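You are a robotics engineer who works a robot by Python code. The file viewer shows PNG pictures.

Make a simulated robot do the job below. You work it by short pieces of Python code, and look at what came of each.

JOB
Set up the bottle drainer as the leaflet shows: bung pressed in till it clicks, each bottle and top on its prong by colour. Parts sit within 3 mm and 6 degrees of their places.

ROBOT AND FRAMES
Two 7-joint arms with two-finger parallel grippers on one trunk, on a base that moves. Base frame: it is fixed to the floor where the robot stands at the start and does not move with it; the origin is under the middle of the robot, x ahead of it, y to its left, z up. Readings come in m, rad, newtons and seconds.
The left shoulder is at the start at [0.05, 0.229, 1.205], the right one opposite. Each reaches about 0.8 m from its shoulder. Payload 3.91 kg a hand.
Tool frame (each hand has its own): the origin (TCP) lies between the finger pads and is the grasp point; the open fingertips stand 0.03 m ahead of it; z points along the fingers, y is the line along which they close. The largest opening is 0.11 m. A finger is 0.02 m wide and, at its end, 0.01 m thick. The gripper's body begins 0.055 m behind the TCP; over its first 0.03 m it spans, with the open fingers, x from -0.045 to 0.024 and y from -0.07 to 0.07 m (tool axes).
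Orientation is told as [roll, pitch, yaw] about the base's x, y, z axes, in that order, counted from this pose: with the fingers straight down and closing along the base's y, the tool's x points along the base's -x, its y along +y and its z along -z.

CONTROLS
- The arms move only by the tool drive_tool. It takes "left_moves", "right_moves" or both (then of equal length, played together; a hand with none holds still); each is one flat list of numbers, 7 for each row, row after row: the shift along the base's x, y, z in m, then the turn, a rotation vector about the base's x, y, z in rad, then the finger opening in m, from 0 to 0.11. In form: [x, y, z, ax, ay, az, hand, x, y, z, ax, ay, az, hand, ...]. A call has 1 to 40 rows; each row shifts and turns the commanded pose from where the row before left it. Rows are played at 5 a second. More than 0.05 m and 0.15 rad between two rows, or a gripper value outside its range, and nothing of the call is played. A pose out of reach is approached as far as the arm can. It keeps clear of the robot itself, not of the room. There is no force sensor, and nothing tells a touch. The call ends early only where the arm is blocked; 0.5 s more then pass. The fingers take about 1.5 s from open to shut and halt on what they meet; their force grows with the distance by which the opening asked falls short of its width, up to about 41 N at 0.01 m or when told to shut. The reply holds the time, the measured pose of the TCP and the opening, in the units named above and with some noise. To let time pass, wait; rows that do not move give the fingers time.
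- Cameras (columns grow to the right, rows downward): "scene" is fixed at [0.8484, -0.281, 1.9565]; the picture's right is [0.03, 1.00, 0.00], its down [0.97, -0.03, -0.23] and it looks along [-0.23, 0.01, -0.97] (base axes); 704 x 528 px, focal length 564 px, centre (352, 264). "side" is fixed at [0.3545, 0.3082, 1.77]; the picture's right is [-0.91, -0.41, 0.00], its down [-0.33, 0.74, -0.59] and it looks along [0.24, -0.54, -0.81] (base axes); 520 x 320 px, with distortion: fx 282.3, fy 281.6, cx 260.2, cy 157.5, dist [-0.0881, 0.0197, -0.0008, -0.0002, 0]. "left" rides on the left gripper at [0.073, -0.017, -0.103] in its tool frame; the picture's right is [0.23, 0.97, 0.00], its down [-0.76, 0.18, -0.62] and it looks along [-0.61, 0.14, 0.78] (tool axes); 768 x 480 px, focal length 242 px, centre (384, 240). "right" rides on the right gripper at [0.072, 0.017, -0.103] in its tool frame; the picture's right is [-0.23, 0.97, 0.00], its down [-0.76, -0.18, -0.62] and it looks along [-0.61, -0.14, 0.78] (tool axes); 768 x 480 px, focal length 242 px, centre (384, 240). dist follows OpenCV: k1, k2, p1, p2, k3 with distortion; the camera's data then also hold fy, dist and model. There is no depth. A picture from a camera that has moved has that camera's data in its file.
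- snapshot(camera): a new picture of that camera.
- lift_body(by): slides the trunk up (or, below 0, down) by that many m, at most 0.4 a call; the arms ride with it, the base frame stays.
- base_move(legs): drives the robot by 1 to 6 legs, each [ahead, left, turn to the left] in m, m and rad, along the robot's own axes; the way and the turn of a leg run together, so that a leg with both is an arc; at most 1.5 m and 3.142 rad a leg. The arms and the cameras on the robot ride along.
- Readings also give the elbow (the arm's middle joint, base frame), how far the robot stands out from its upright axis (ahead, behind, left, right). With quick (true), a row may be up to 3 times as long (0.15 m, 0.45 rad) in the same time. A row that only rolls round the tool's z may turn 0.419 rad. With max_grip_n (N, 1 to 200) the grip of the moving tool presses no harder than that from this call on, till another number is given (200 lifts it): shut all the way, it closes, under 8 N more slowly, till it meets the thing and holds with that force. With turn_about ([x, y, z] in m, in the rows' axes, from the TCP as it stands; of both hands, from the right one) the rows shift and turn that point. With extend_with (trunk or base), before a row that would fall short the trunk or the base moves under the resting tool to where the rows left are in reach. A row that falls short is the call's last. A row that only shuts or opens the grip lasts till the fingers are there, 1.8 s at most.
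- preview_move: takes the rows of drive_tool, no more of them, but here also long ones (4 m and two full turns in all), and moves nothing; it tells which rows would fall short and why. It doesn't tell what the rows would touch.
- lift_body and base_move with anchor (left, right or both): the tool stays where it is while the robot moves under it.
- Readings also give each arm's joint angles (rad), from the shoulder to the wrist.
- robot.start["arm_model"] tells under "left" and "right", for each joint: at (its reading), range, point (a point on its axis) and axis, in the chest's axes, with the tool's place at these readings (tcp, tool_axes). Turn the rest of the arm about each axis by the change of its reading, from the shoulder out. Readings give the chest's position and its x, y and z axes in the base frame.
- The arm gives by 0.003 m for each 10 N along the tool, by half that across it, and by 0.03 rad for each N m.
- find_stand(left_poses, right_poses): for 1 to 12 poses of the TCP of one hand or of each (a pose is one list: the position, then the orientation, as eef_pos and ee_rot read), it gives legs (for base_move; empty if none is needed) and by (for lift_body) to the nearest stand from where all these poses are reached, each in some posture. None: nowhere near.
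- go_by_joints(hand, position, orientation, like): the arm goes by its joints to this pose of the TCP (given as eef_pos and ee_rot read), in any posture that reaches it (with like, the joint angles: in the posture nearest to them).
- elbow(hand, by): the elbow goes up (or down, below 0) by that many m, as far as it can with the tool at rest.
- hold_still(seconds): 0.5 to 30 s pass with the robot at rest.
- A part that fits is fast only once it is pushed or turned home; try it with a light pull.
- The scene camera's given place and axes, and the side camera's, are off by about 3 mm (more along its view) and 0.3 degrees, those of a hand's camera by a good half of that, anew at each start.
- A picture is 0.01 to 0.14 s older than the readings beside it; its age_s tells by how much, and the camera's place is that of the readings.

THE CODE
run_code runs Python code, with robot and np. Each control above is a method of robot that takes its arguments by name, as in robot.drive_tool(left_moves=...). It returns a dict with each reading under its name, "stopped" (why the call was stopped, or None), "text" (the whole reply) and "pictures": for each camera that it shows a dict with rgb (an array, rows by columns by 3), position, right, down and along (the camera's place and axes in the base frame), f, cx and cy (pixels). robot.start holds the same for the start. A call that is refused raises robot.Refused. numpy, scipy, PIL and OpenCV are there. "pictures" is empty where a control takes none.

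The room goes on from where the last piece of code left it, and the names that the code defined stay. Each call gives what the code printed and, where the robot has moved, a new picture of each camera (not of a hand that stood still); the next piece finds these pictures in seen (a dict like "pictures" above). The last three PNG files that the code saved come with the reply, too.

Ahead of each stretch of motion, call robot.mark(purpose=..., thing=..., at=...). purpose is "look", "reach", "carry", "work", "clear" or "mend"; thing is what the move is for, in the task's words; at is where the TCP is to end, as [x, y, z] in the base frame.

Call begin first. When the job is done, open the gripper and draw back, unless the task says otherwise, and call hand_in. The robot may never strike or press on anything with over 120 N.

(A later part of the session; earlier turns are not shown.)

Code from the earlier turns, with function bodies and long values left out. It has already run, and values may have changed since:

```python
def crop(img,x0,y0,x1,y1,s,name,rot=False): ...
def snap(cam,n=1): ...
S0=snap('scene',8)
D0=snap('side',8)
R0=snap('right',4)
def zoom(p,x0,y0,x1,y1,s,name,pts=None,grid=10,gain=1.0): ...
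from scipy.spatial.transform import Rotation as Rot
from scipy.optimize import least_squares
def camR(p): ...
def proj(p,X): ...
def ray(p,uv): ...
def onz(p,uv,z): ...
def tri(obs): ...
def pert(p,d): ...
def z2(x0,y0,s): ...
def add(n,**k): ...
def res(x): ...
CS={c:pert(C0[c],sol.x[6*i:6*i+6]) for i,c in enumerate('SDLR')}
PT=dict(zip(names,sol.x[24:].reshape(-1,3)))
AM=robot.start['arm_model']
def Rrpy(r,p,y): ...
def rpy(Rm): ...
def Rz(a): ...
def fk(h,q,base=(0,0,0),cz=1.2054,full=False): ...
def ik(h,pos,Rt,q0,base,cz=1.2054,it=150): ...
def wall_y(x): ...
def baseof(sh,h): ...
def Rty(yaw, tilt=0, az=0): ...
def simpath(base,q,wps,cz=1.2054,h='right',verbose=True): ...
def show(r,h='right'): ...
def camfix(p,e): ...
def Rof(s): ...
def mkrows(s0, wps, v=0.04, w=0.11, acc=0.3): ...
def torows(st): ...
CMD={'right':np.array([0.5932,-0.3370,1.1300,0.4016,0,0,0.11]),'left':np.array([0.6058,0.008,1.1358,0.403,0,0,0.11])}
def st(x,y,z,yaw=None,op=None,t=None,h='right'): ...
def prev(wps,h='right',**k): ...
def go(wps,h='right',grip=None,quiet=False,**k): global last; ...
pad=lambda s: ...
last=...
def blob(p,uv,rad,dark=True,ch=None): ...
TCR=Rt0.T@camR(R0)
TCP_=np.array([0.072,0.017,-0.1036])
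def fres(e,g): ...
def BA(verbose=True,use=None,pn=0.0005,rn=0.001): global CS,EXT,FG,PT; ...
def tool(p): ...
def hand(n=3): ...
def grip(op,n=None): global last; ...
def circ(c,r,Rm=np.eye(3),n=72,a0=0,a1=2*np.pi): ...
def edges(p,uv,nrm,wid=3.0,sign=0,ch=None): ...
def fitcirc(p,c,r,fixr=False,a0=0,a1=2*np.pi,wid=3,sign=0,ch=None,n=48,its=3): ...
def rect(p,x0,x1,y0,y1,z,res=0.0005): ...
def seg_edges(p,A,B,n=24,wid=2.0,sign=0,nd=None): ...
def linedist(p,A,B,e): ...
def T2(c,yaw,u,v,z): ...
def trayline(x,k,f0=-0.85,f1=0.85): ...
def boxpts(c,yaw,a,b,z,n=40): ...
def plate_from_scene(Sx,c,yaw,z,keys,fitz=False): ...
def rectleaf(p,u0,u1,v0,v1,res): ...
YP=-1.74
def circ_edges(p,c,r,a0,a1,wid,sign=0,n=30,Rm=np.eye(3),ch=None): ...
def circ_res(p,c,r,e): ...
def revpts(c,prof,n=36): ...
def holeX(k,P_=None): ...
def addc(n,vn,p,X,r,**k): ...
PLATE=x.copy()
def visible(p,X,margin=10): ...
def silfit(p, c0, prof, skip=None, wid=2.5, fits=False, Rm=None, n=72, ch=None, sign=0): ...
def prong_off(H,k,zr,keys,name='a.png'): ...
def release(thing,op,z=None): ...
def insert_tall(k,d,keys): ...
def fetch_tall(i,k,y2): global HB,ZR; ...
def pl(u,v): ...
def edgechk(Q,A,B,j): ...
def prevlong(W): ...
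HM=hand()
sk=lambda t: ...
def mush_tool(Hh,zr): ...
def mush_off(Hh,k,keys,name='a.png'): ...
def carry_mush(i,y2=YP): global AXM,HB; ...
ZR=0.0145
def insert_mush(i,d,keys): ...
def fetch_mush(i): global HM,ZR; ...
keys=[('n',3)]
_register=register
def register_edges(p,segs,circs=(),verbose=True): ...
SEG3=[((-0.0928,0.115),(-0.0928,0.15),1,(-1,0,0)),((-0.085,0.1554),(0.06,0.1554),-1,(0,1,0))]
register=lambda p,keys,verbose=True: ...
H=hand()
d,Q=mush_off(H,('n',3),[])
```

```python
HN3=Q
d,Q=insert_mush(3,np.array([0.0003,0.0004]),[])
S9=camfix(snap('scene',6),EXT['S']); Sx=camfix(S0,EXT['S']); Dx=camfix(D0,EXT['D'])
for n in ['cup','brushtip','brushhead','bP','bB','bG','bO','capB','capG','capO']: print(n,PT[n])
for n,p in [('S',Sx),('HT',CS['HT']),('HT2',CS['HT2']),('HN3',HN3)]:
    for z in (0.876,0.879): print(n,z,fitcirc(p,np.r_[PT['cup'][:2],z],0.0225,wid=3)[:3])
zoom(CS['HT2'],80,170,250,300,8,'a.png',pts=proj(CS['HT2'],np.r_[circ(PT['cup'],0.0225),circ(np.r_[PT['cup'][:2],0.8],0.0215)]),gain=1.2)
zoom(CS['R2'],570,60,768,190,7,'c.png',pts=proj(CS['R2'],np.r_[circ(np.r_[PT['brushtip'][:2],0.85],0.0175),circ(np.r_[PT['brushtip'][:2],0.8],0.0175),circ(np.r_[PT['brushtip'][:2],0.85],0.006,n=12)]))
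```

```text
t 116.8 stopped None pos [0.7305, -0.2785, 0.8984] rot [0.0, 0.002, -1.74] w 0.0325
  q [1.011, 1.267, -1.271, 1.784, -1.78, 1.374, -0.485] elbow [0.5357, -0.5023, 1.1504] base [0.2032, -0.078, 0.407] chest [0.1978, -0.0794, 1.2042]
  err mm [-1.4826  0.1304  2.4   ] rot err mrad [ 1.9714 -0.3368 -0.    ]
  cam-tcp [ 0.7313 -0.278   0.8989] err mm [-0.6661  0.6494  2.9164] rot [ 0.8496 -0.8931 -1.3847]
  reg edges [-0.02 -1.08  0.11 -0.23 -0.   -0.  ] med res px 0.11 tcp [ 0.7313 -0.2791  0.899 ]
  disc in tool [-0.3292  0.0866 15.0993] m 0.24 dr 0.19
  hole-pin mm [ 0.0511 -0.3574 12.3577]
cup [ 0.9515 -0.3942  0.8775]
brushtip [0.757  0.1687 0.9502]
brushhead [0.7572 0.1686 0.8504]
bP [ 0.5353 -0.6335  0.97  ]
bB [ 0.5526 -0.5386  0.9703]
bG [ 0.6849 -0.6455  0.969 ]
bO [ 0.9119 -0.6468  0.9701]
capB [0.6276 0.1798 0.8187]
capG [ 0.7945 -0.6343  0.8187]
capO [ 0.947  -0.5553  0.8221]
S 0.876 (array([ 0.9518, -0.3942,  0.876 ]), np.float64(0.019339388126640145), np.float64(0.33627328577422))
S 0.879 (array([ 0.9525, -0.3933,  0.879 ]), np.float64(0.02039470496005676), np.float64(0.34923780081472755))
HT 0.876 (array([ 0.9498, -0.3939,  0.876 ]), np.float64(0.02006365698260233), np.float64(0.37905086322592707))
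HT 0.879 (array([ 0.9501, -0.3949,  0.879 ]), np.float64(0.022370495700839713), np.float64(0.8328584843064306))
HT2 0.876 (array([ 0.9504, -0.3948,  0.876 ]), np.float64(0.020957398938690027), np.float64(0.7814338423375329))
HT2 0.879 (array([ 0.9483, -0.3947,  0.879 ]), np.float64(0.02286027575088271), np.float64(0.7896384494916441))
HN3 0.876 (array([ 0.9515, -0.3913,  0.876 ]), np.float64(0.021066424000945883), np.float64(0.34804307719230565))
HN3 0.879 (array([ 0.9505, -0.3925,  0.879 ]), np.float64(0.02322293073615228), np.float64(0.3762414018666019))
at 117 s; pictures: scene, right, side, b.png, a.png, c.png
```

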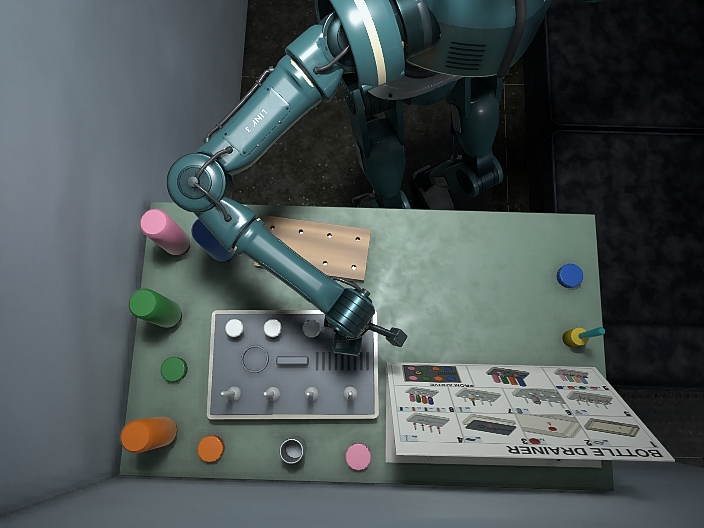

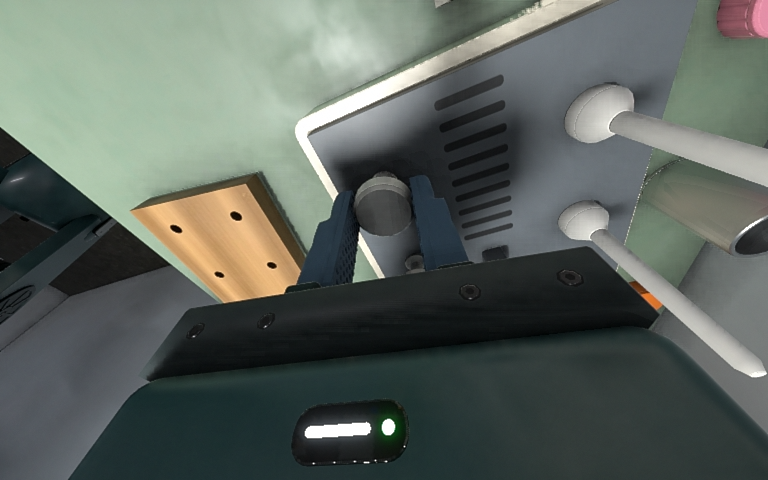

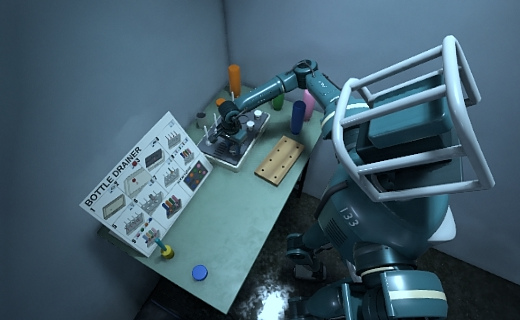

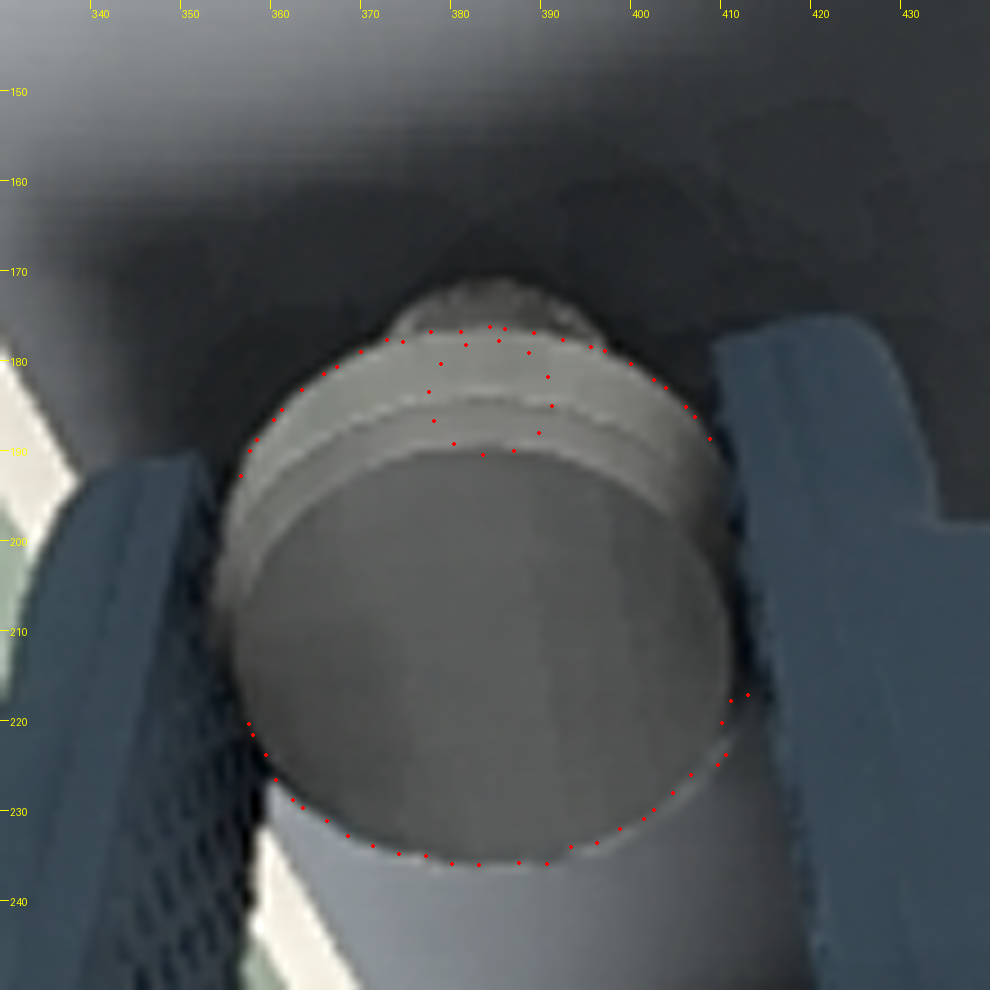

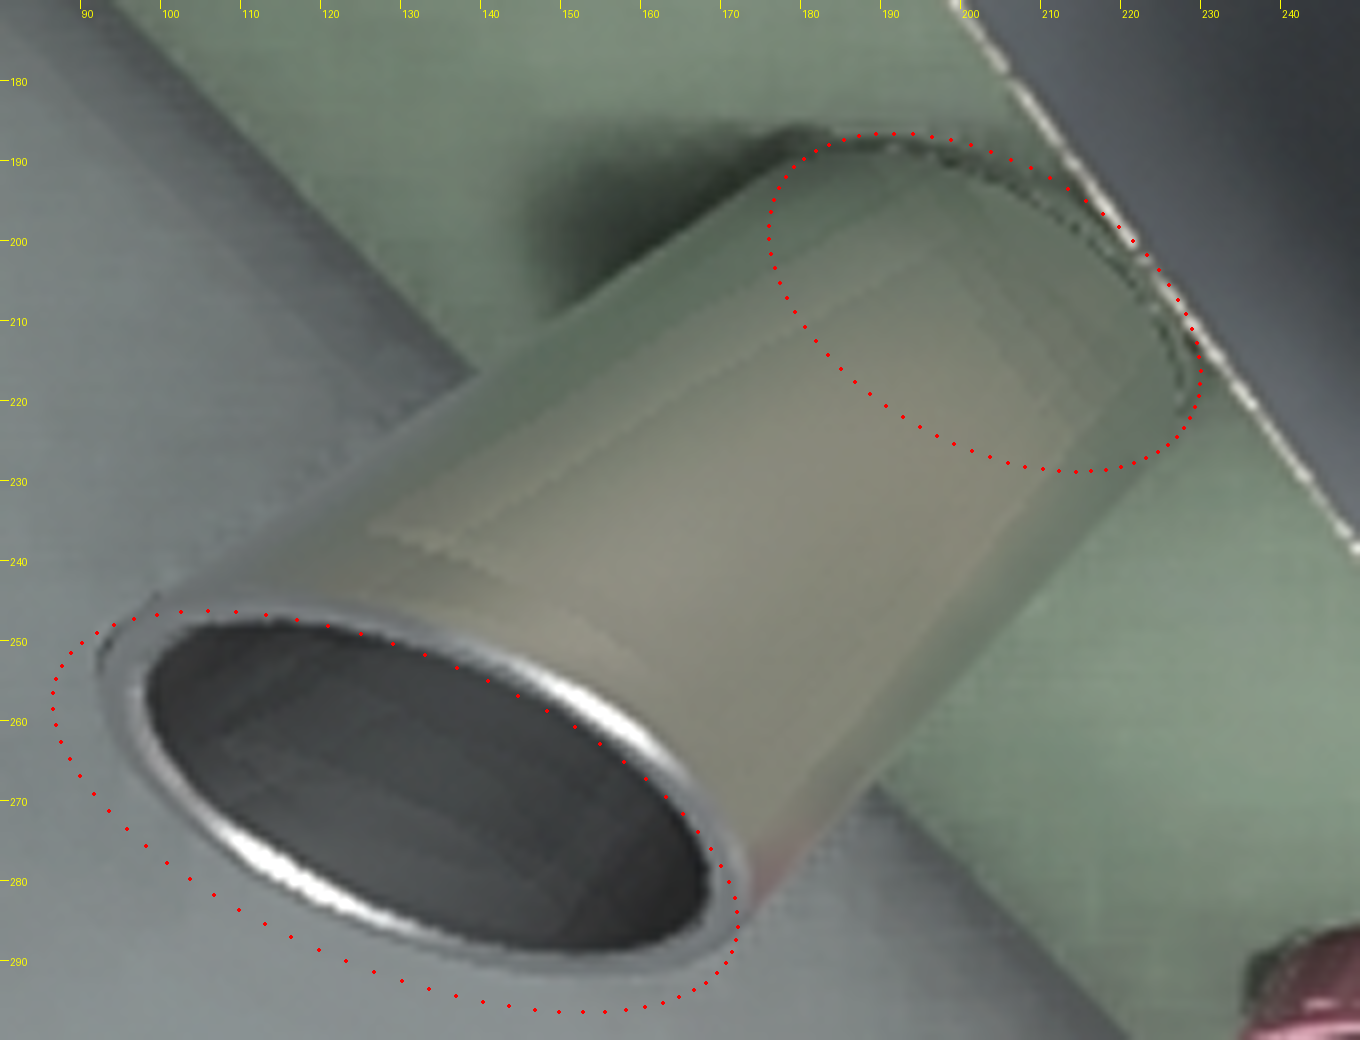

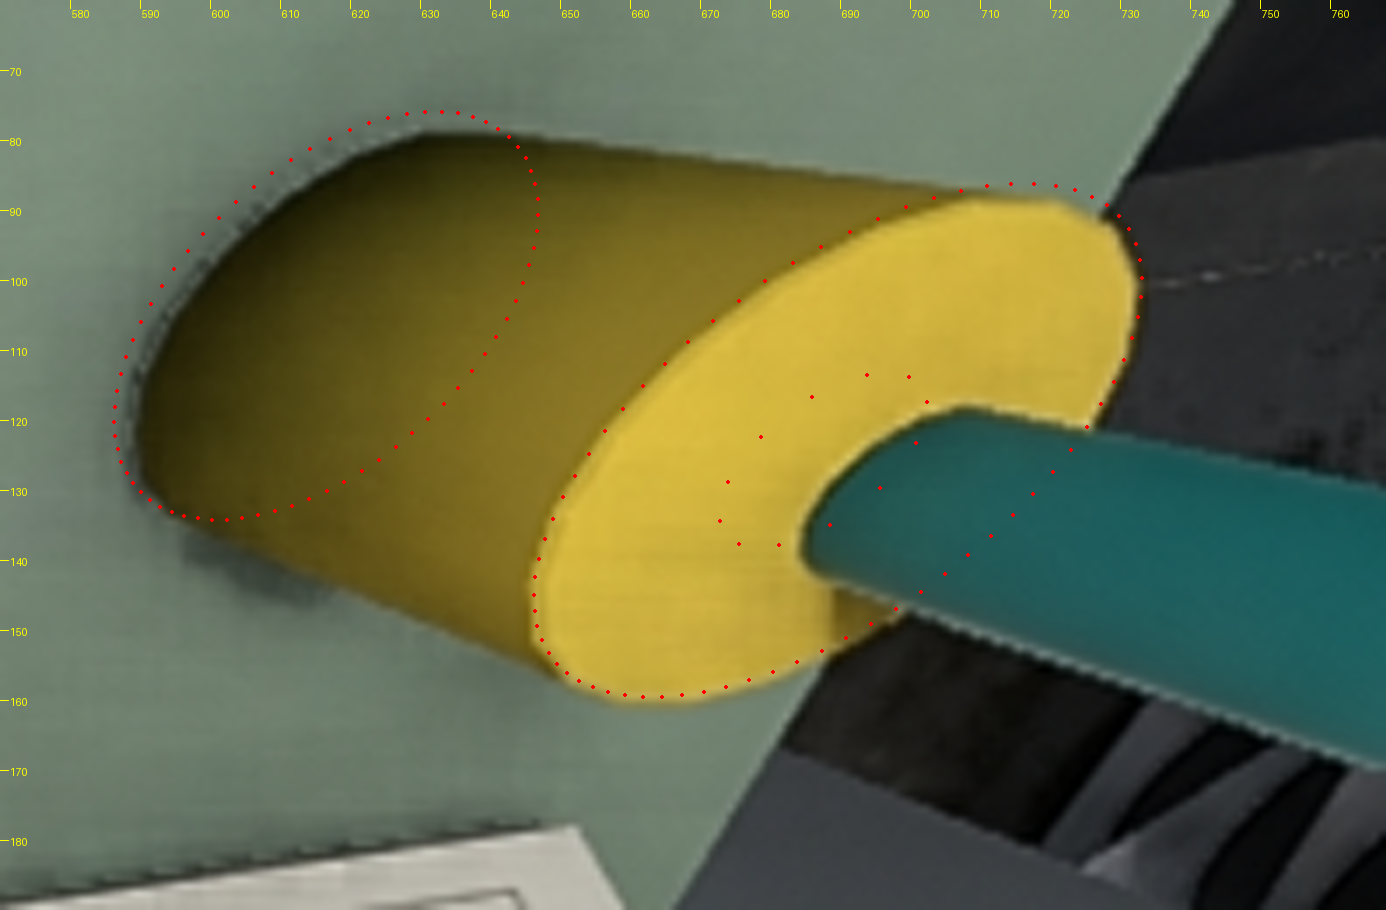

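```python
tp,tR=Q['tp'],Q['tR']
def box(c0,c1,n=6):
    g=[np.linspace(a,b,n) for a,b in zip(c0,c1)]; P_=[]
    for i in range(3):
        j,k=[a for a in range(3) if a!=i]
        for t in g[i]:
            for a in (c0[j],c1[j]):
                for b in (c0[k],c1[k]): p=[0,0,0]; p[i]=t;p[j]=a;p[k]=b; P_.append(p)
    return np.array(P_)
camb=box((-0.014,-0.014,-0.026),(0.014,0.014,0.0),4)@TCR.T+TCP_
HMOD=np.vstack([box((-0.022,-0.057,-0.105),(0.024,0.057,-0.055)),box((-0.045,-0.015,-0.115),(-0.02,0.015,-0.075),4),camb,circ([0,0,-0.12],0.04,n=24)])
zoom(S9,300,260,430,380,10,'a.png',pts=proj(S9,HMOD@tR.T+tp),gain=1.6)
p0,R0t=tool(R0)
zoom(Dx,355,50,440,150,12,'b.png',pts=proj(Dx,HMOD@R0t.T+p0),gain=1.6)
p0,R0t=fk('left',AM['left']['at']); HM_L=HMOD*[1,-1,1]
zoom(Sx,415,-0,545,130,9,'c.png',pts=proj(Sx,np.r_[HM_L,circ([0,0,-0.19],0.06,n=30)]@R0t.T+p0),gain=1.6)
# table's far edge and right edge
print([np.round(onz(Sx,uv,0.8),3) for uv in [(119.5,474.5),(300,481),(613.5,491),(151,202.2),(135,338)]])
print('wall corner',tri([(Sx,(1,517)),(Dx,(222.5,1))]),onz(Sx,(60,494),1.0))
```

```text
[array([ 0.991, -0.735,  0.8  ]), array([ 1.014, -0.386,  0.8  ]), array([1.052, 0.218, 0.8  ]), array([ 0.437, -0.701,  0.8  ]), array([ 0.728, -0.72 ,  0.8  ])]
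wall corner [ 0.9774 -0.7046  1.2402] [ 0.9935 -0.7502  1.    ]
at 117 s; pictures: a.png, b.png, c.png
```

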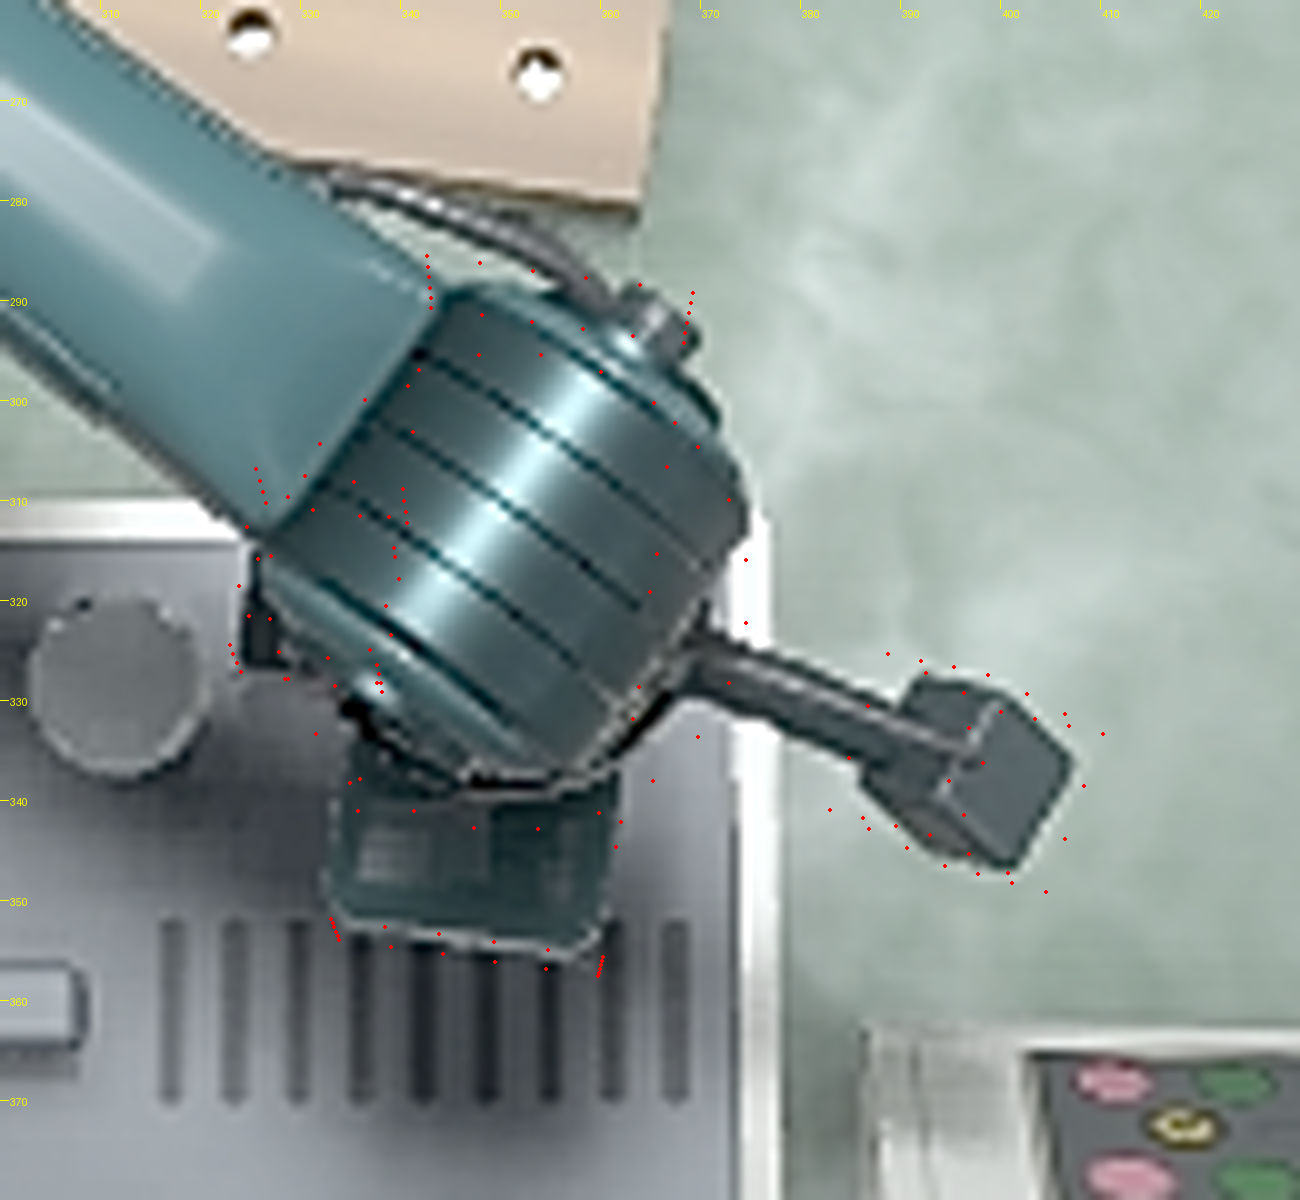

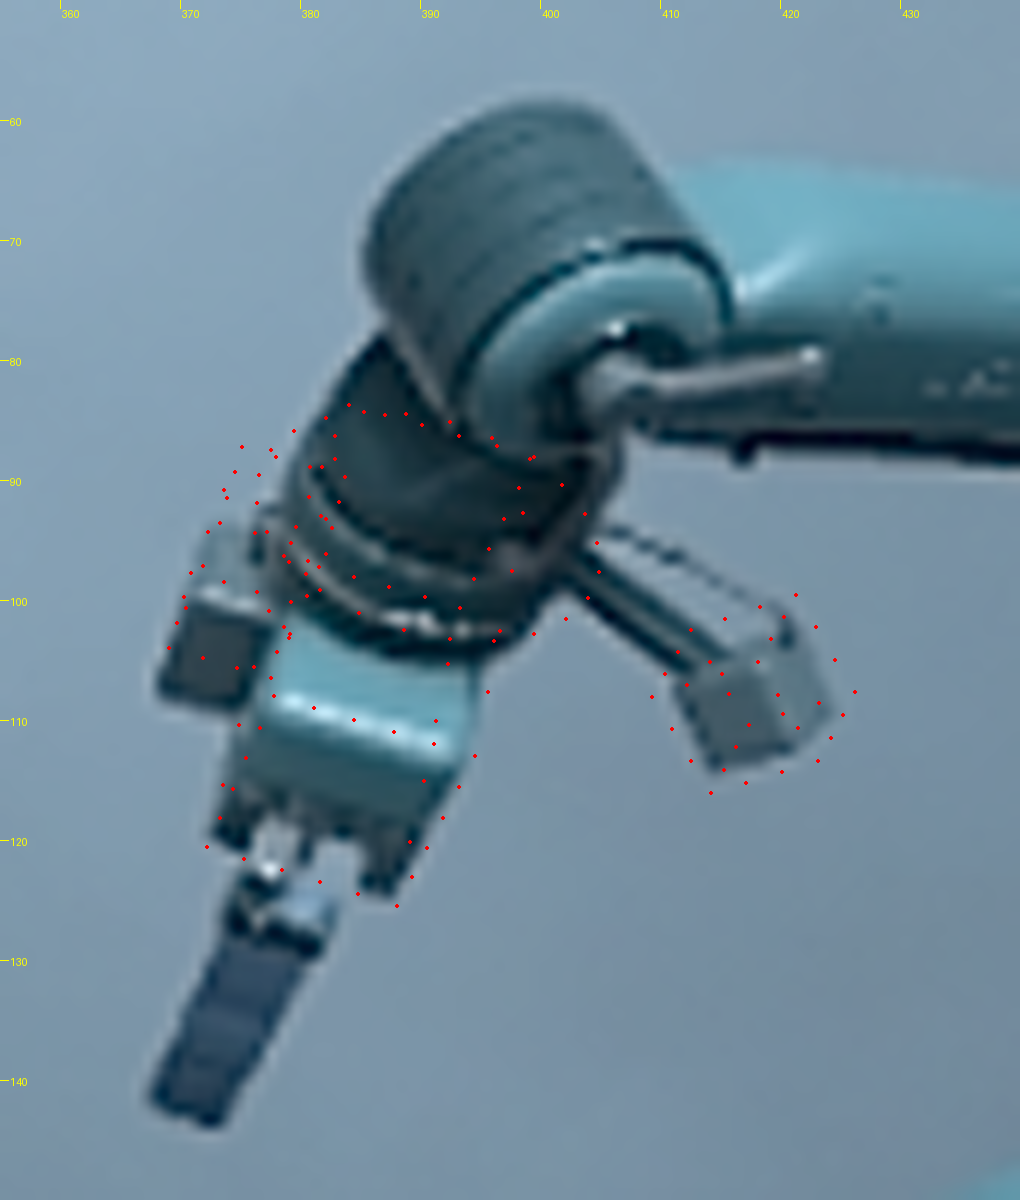

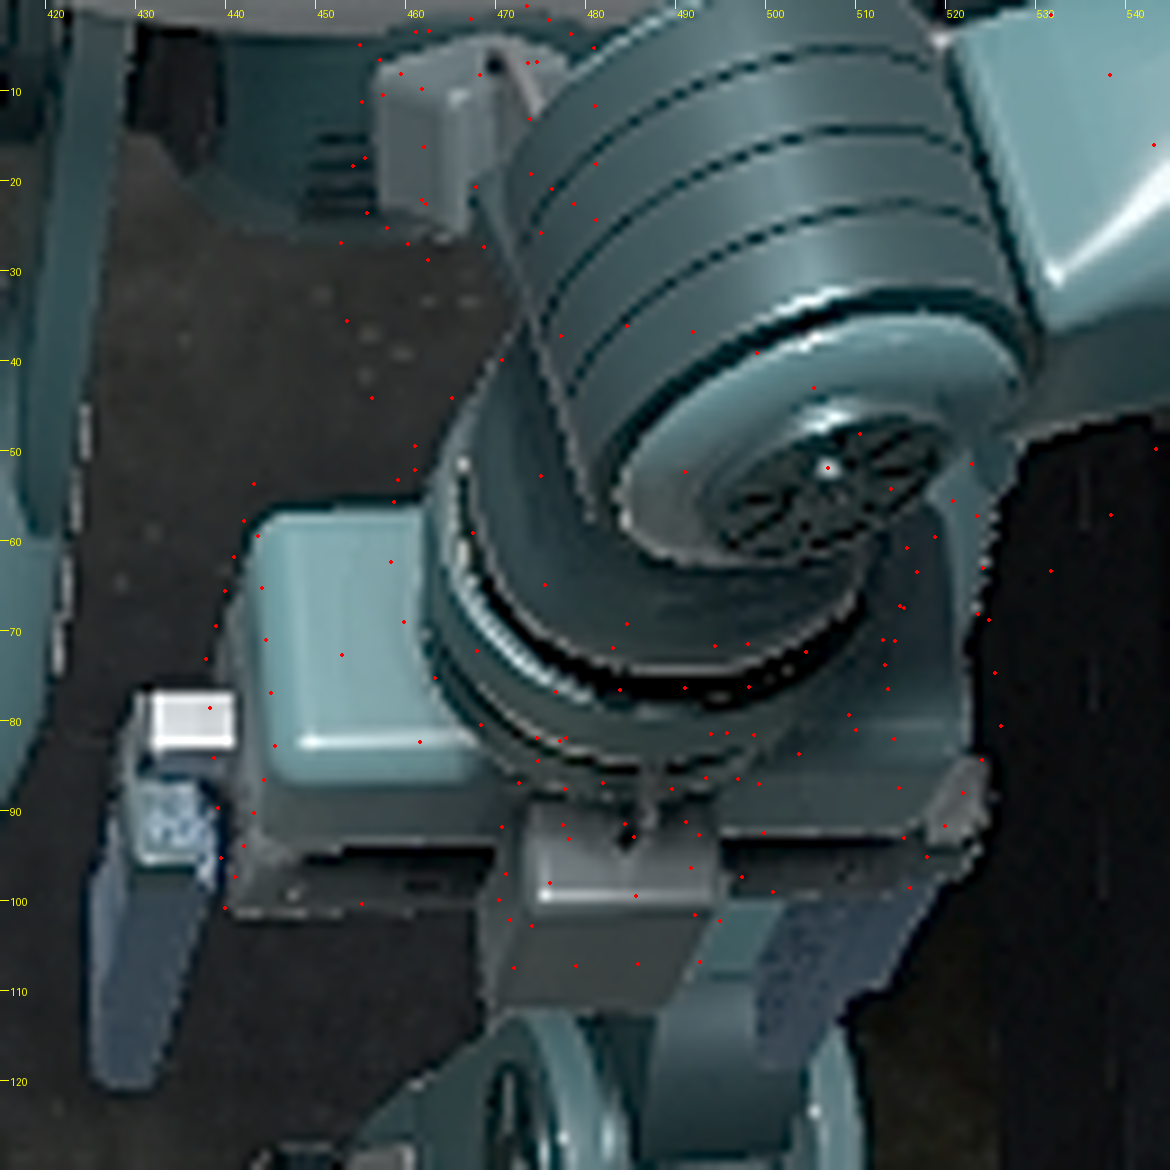

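```python
register=_register
release('short prong',0.05)
CUP=np.array([0.951,-0.394,0.8755]); YC=-0.42
robot.mark(purpose='reach',thing='cup',at=[0.951,-0.394,0.888])
c=CMD['right'].copy()
go([(st(c[0],c[1],0.99),0.04,0.8),(st(0.80,-0.384,1.03,YC,0.065),0,1)],w=0.13)
def basemove(dw,turn=0):
    global last
    h=last['robot x, y, heading'][2]; ch0=np.array(last['chest position']); a0=np.arctan2(last['chest axes'][0][1],last['chest axes'][0][0])
    leg=Rz(-h-turn/2)@np.r_[dw,0]
    last=robot.base_move(legs=[[float(leg[0]),float(leg[1]),turn]]); show(last)
    ch1=np.array(last['chest position']); a1=np.arctan2(last['chest axes'][0][1],last['chest axes'][0][0])
    for hh in ('right','left'):
        p=Rz(a1-a0)@(CMD[hh][:3]-ch0)+ch1; print(hh,'pred',p,'read',last[hh+'_eef_pos'],last[hh+'_ee_rot'],CMD[hh][3]+a1-a0)
        CMD[hh][:2]=p[:2]; CMD[hh][3]+=a1-a0
basemove([0.097,-0.01])
H=hand()
```

```text
t 122.1 stopped None pos [0.7974, -0.3843, 1.0303] rot [0.0, 0.005, -0.42] w 0.0644
  q [1.22, 1.34, -1.091, 1.471, -1.662, 1.702, -2.215] elbow [0.5292, -0.5132, 1.1807] base [0.2032, -0.078, 0.407] chest [0.1982, -0.0794, 1.2041]
  err mm [-2.6 -0.3  0.3] rot err mrad [ 2.0388  4.5654 -0.    ]
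t 126.7 stopped stopped in leg 1: the robot was blocked (the scanner: something stands in the base's way); the commanded pose is now the measured one pos [0.8757, -0.3921, 1.0299] rot [-0.002, 0.002, -0.423] w 0.0644
  q [1.22, 1.342, -1.091, 1.473, -1.662, 1.702, -2.211] elbow [0.6076, -0.5208, 1.1828] base [0.2791, -0.0861, 0.406] chest [0.2756, -0.0871, 1.2038]
right pred [ 0.8774 -0.3917  1.0297] read [0.8757, -0.3921, 1.0299] [-0.002, 0.002, -0.423] -0.41999999999999993
left pred [0.4028 0.3794 1.0997] read [0.4029, 0.3784, 1.1024] [0.0, -0.007, 1.095] 1.1
  cam-tcp [ 0.8748 -0.3921  1.0297] err mm [-2.6325 -0.4418 -0.2678] rot [ 0.512   2.4692 -1.937 ]
at 127 s; pictures: scene, right, left, side
```

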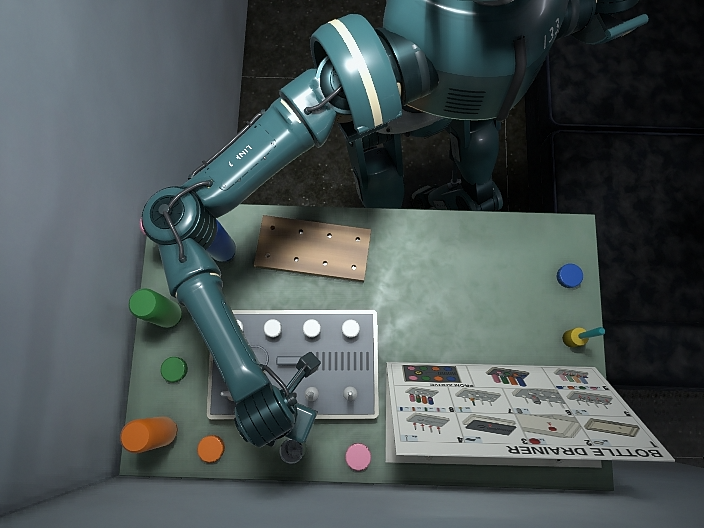

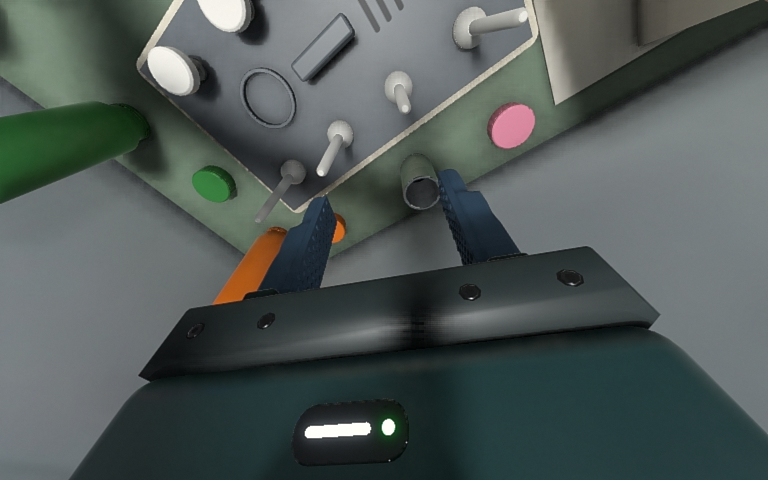

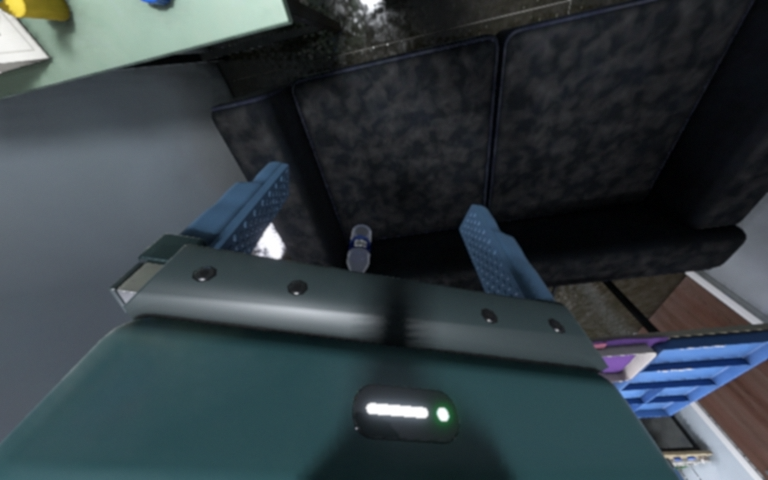

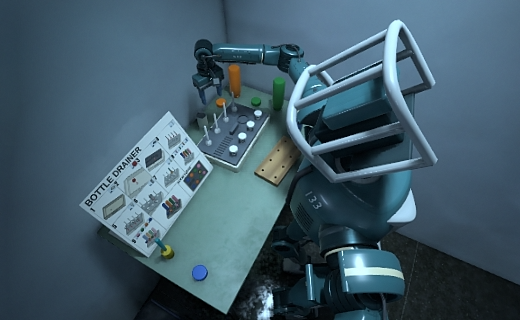

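```python
CMD['right']=np.array([0.8752,-0.3921,1.0298,-0.4225,0.0,0.0025,0.065])
H9=H; print(last['text'])
cc=fitcirc(H9,CUP,0.0195,wid=3,sign=1); print(cc[:3])
print(silfit(H9,[0.962,-0.262,0.82],[(0.0245,0),(0.0245,-0.02)],fits=True,wid=5)[:3])
zoom(H9,380,0,768,230,4,'a.png',gain=1.8,grid=20,pts=np.r_[cc[3]])
L9=camfix(snap('left',3),EXT['L']); zoom(L9,0,0,400,300,3,'b.png',gain=2.0,grid=20)
S10=camfix(snap('scene',4),EXT['S']); zoom(S10,560,380,704,528,7,'c.png',gain=2.0)
```

```text
clock: 126.7
left_eef_pos: [0.4029, 0.3784, 1.1024]
left_ee_rot: [0.0, -0.007, 1.095]
left_gripper_width: 0.1099
left_joint angles: [2.065, 1.606, -1.726, 2.239, -1.374, 1.845, -1.785]
left_elbow: [0.1191, 0.4319, 1.2058]
right_eef_pos: [0.8757, -0.3921, 1.0299]
right_ee_rot: [-0.002, 0.002, -0.423]
right_gripper_width: 0.0644
right_joint angles: [1.22, 1.342, -1.091, 1.473, -1.662, 1.702, -2.211]
right_elbow: [0.6076, -0.5208, 1.1828]
trunk travel left (down, up): [-0.424, 0.079]
robot x, y, heading: [0.2791, -0.0861, 0.406]
stands out: [0.491, 0.295, 0.601, 0.583]
chest position: [0.2756, -0.0871, 1.2038]
chest axes: [[0.9203, 0.3911, 0.0], [-0.3911, 0.9203, 0.0], [0.0, 0.0, 1.0]]
stopped in leg 1: the robot was blocked (the scanner: something stands in the base's way); the commanded pose is now the measured one
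(array([ 0.9509, -0.3943,  0.8755]), np.float64(0.019067875200518468), np.float64(0.27399824616153656))
(array([ 0.9665, -0.2633,  0.82  ]), np.float64(0.0006665741969856345), np.float64(0.6324588388842096))
at 127 s; pictures: a.png, b.png, c.png
```

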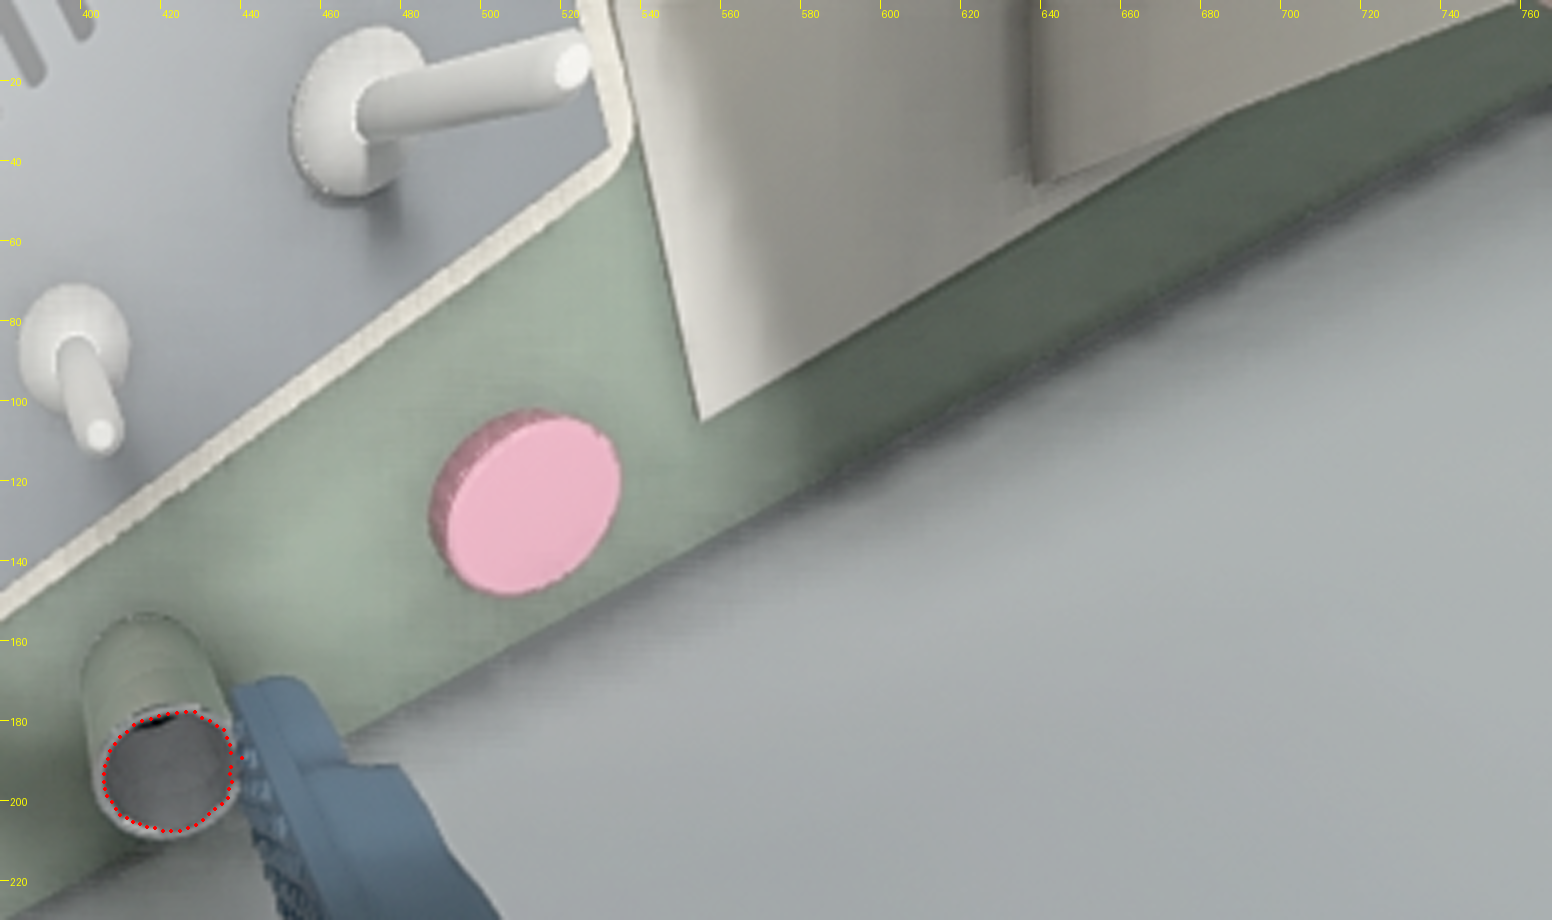

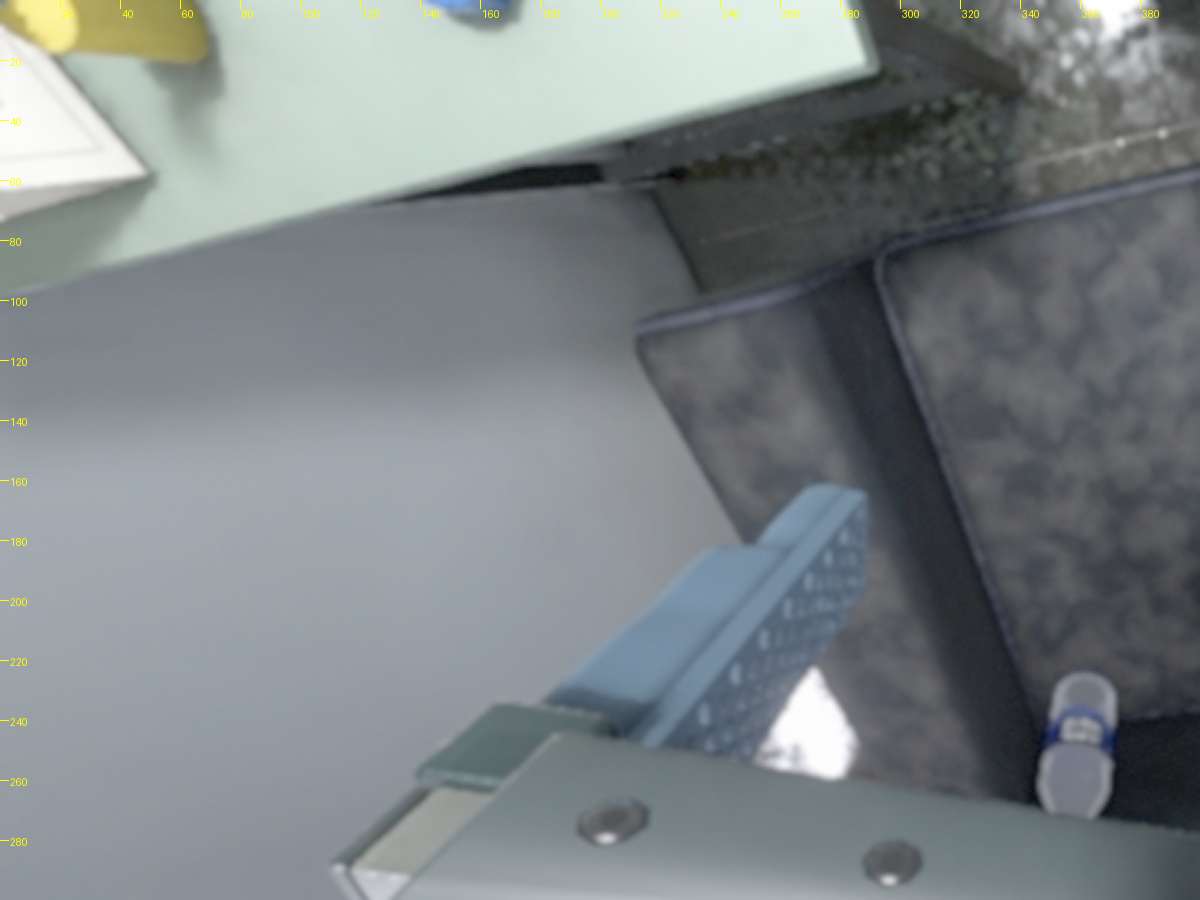

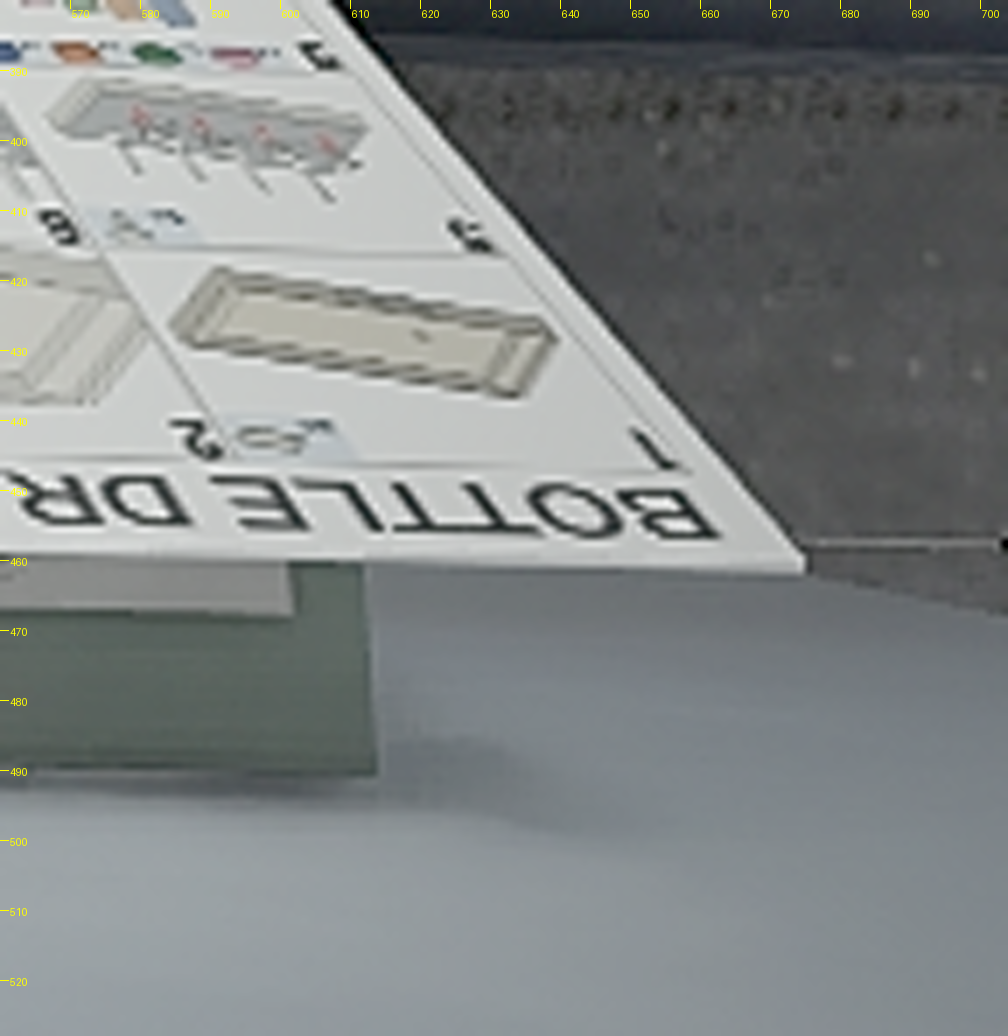

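```python
print('far wall foot',onz(L9,[(217,63),(233,96),(247,125)],0.0))
print('table far edge',onz(H9,[(500,165),(600,112),(330,256)],0.8), onz(H9,[(245,252),(140,180)],0.8))
print('leaflet base corner',onz(H9,(555.5,105),0.803),'strut',onz(H9,(638,46),0.803))
print('table leg',onz(L9,(339,28),0.0),onz(CS['R'],(528,106),0.0),onz(CS['R'],(339,139),0.0))
print('right wall foot',onz(CS['R'],[(289.5,0),(310,73),(331,143),(347,200)],0),onz(Sx,[(245,0),(238.5,100),(232,203)],0))
Sn=camfix(snap('scene',6),EXT['S'])
CAP={}
for n,X in [('P',(0.9655,-0.263)),('O',(0.947,-0.5553)),('G',(0.7945,-0.6343)),('B',(0.6276,0.1798))]:
    r_=silfit(Sx,[*X,0.82],[(0.025,0),(0.025,-0.02)],fits=True,wid=2.5); print(n,r_[:3]); CAP[n]=r_[0]
print(fitcirc(Q if False else CS['HA'],np.r_[CAP['G'][:2],0.82],0.024,wid=3)[:3])
```

```text
far wall foot [[1.0508 0.1937 0.    ]
 [1.0601 0.3101 0.    ]
 [1.0698 0.4276 0.    ]]
table far edge [[ 1.0177 -0.2984  0.8   ]
 [ 1.0265 -0.1768  0.8   ]
 [ 0.9967 -0.6102  0.8   ]] [[ 0.8966 -0.7265  0.8   ]
 [ 0.7231 -0.7245  0.8   ]]
leaflet base corner [ 0.9842 -0.2193  0.803 ] strut [ 0.9782 -0.1365  0.803 ]
table leg [0.5368 0.2138 0.    ] [0.5426 0.2082 0.    ] [ 0.4858 -0.6708  0.    ]
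right wall foot [[-0.0145 -0.6817  0.    ]
 [ 0.2061 -0.6993  0.    ]
 [ 0.4948 -0.7157  0.    ]
 [ 0.8155 -0.7403  0.    ]] [[-0.6893 -0.6561  0.    ]
 [-0.2515 -0.6761  0.    ]
 [ 0.1613 -0.6944  0.    ]]
P (array([ 0.9683, -0.2686,  0.82  ]), np.float64(0.00201135969543324), np.float64(0.7676497826282116))
O (array([ 0.9476, -0.5565,  0.82  ]), np.float64(-0.0014408452893728536), np.float64(0.15547199075241735))
G (array([ 0.7941, -0.6345,  0.82  ]), np.float64(-0.0007404118888029804), np.float64(0.12130037189729137))
B (array([0.6286, 0.1798, 0.82  ]), np.float64(-0.00106532495774207), np.float64(0.11150124245554593))
(array([ 0.7945, -0.634 ,  0.82  ]), np.float64(0.024552711383175954), np.float64(0.257669153364103))
at 127 s; pictures: none, as the robot has not moved
```

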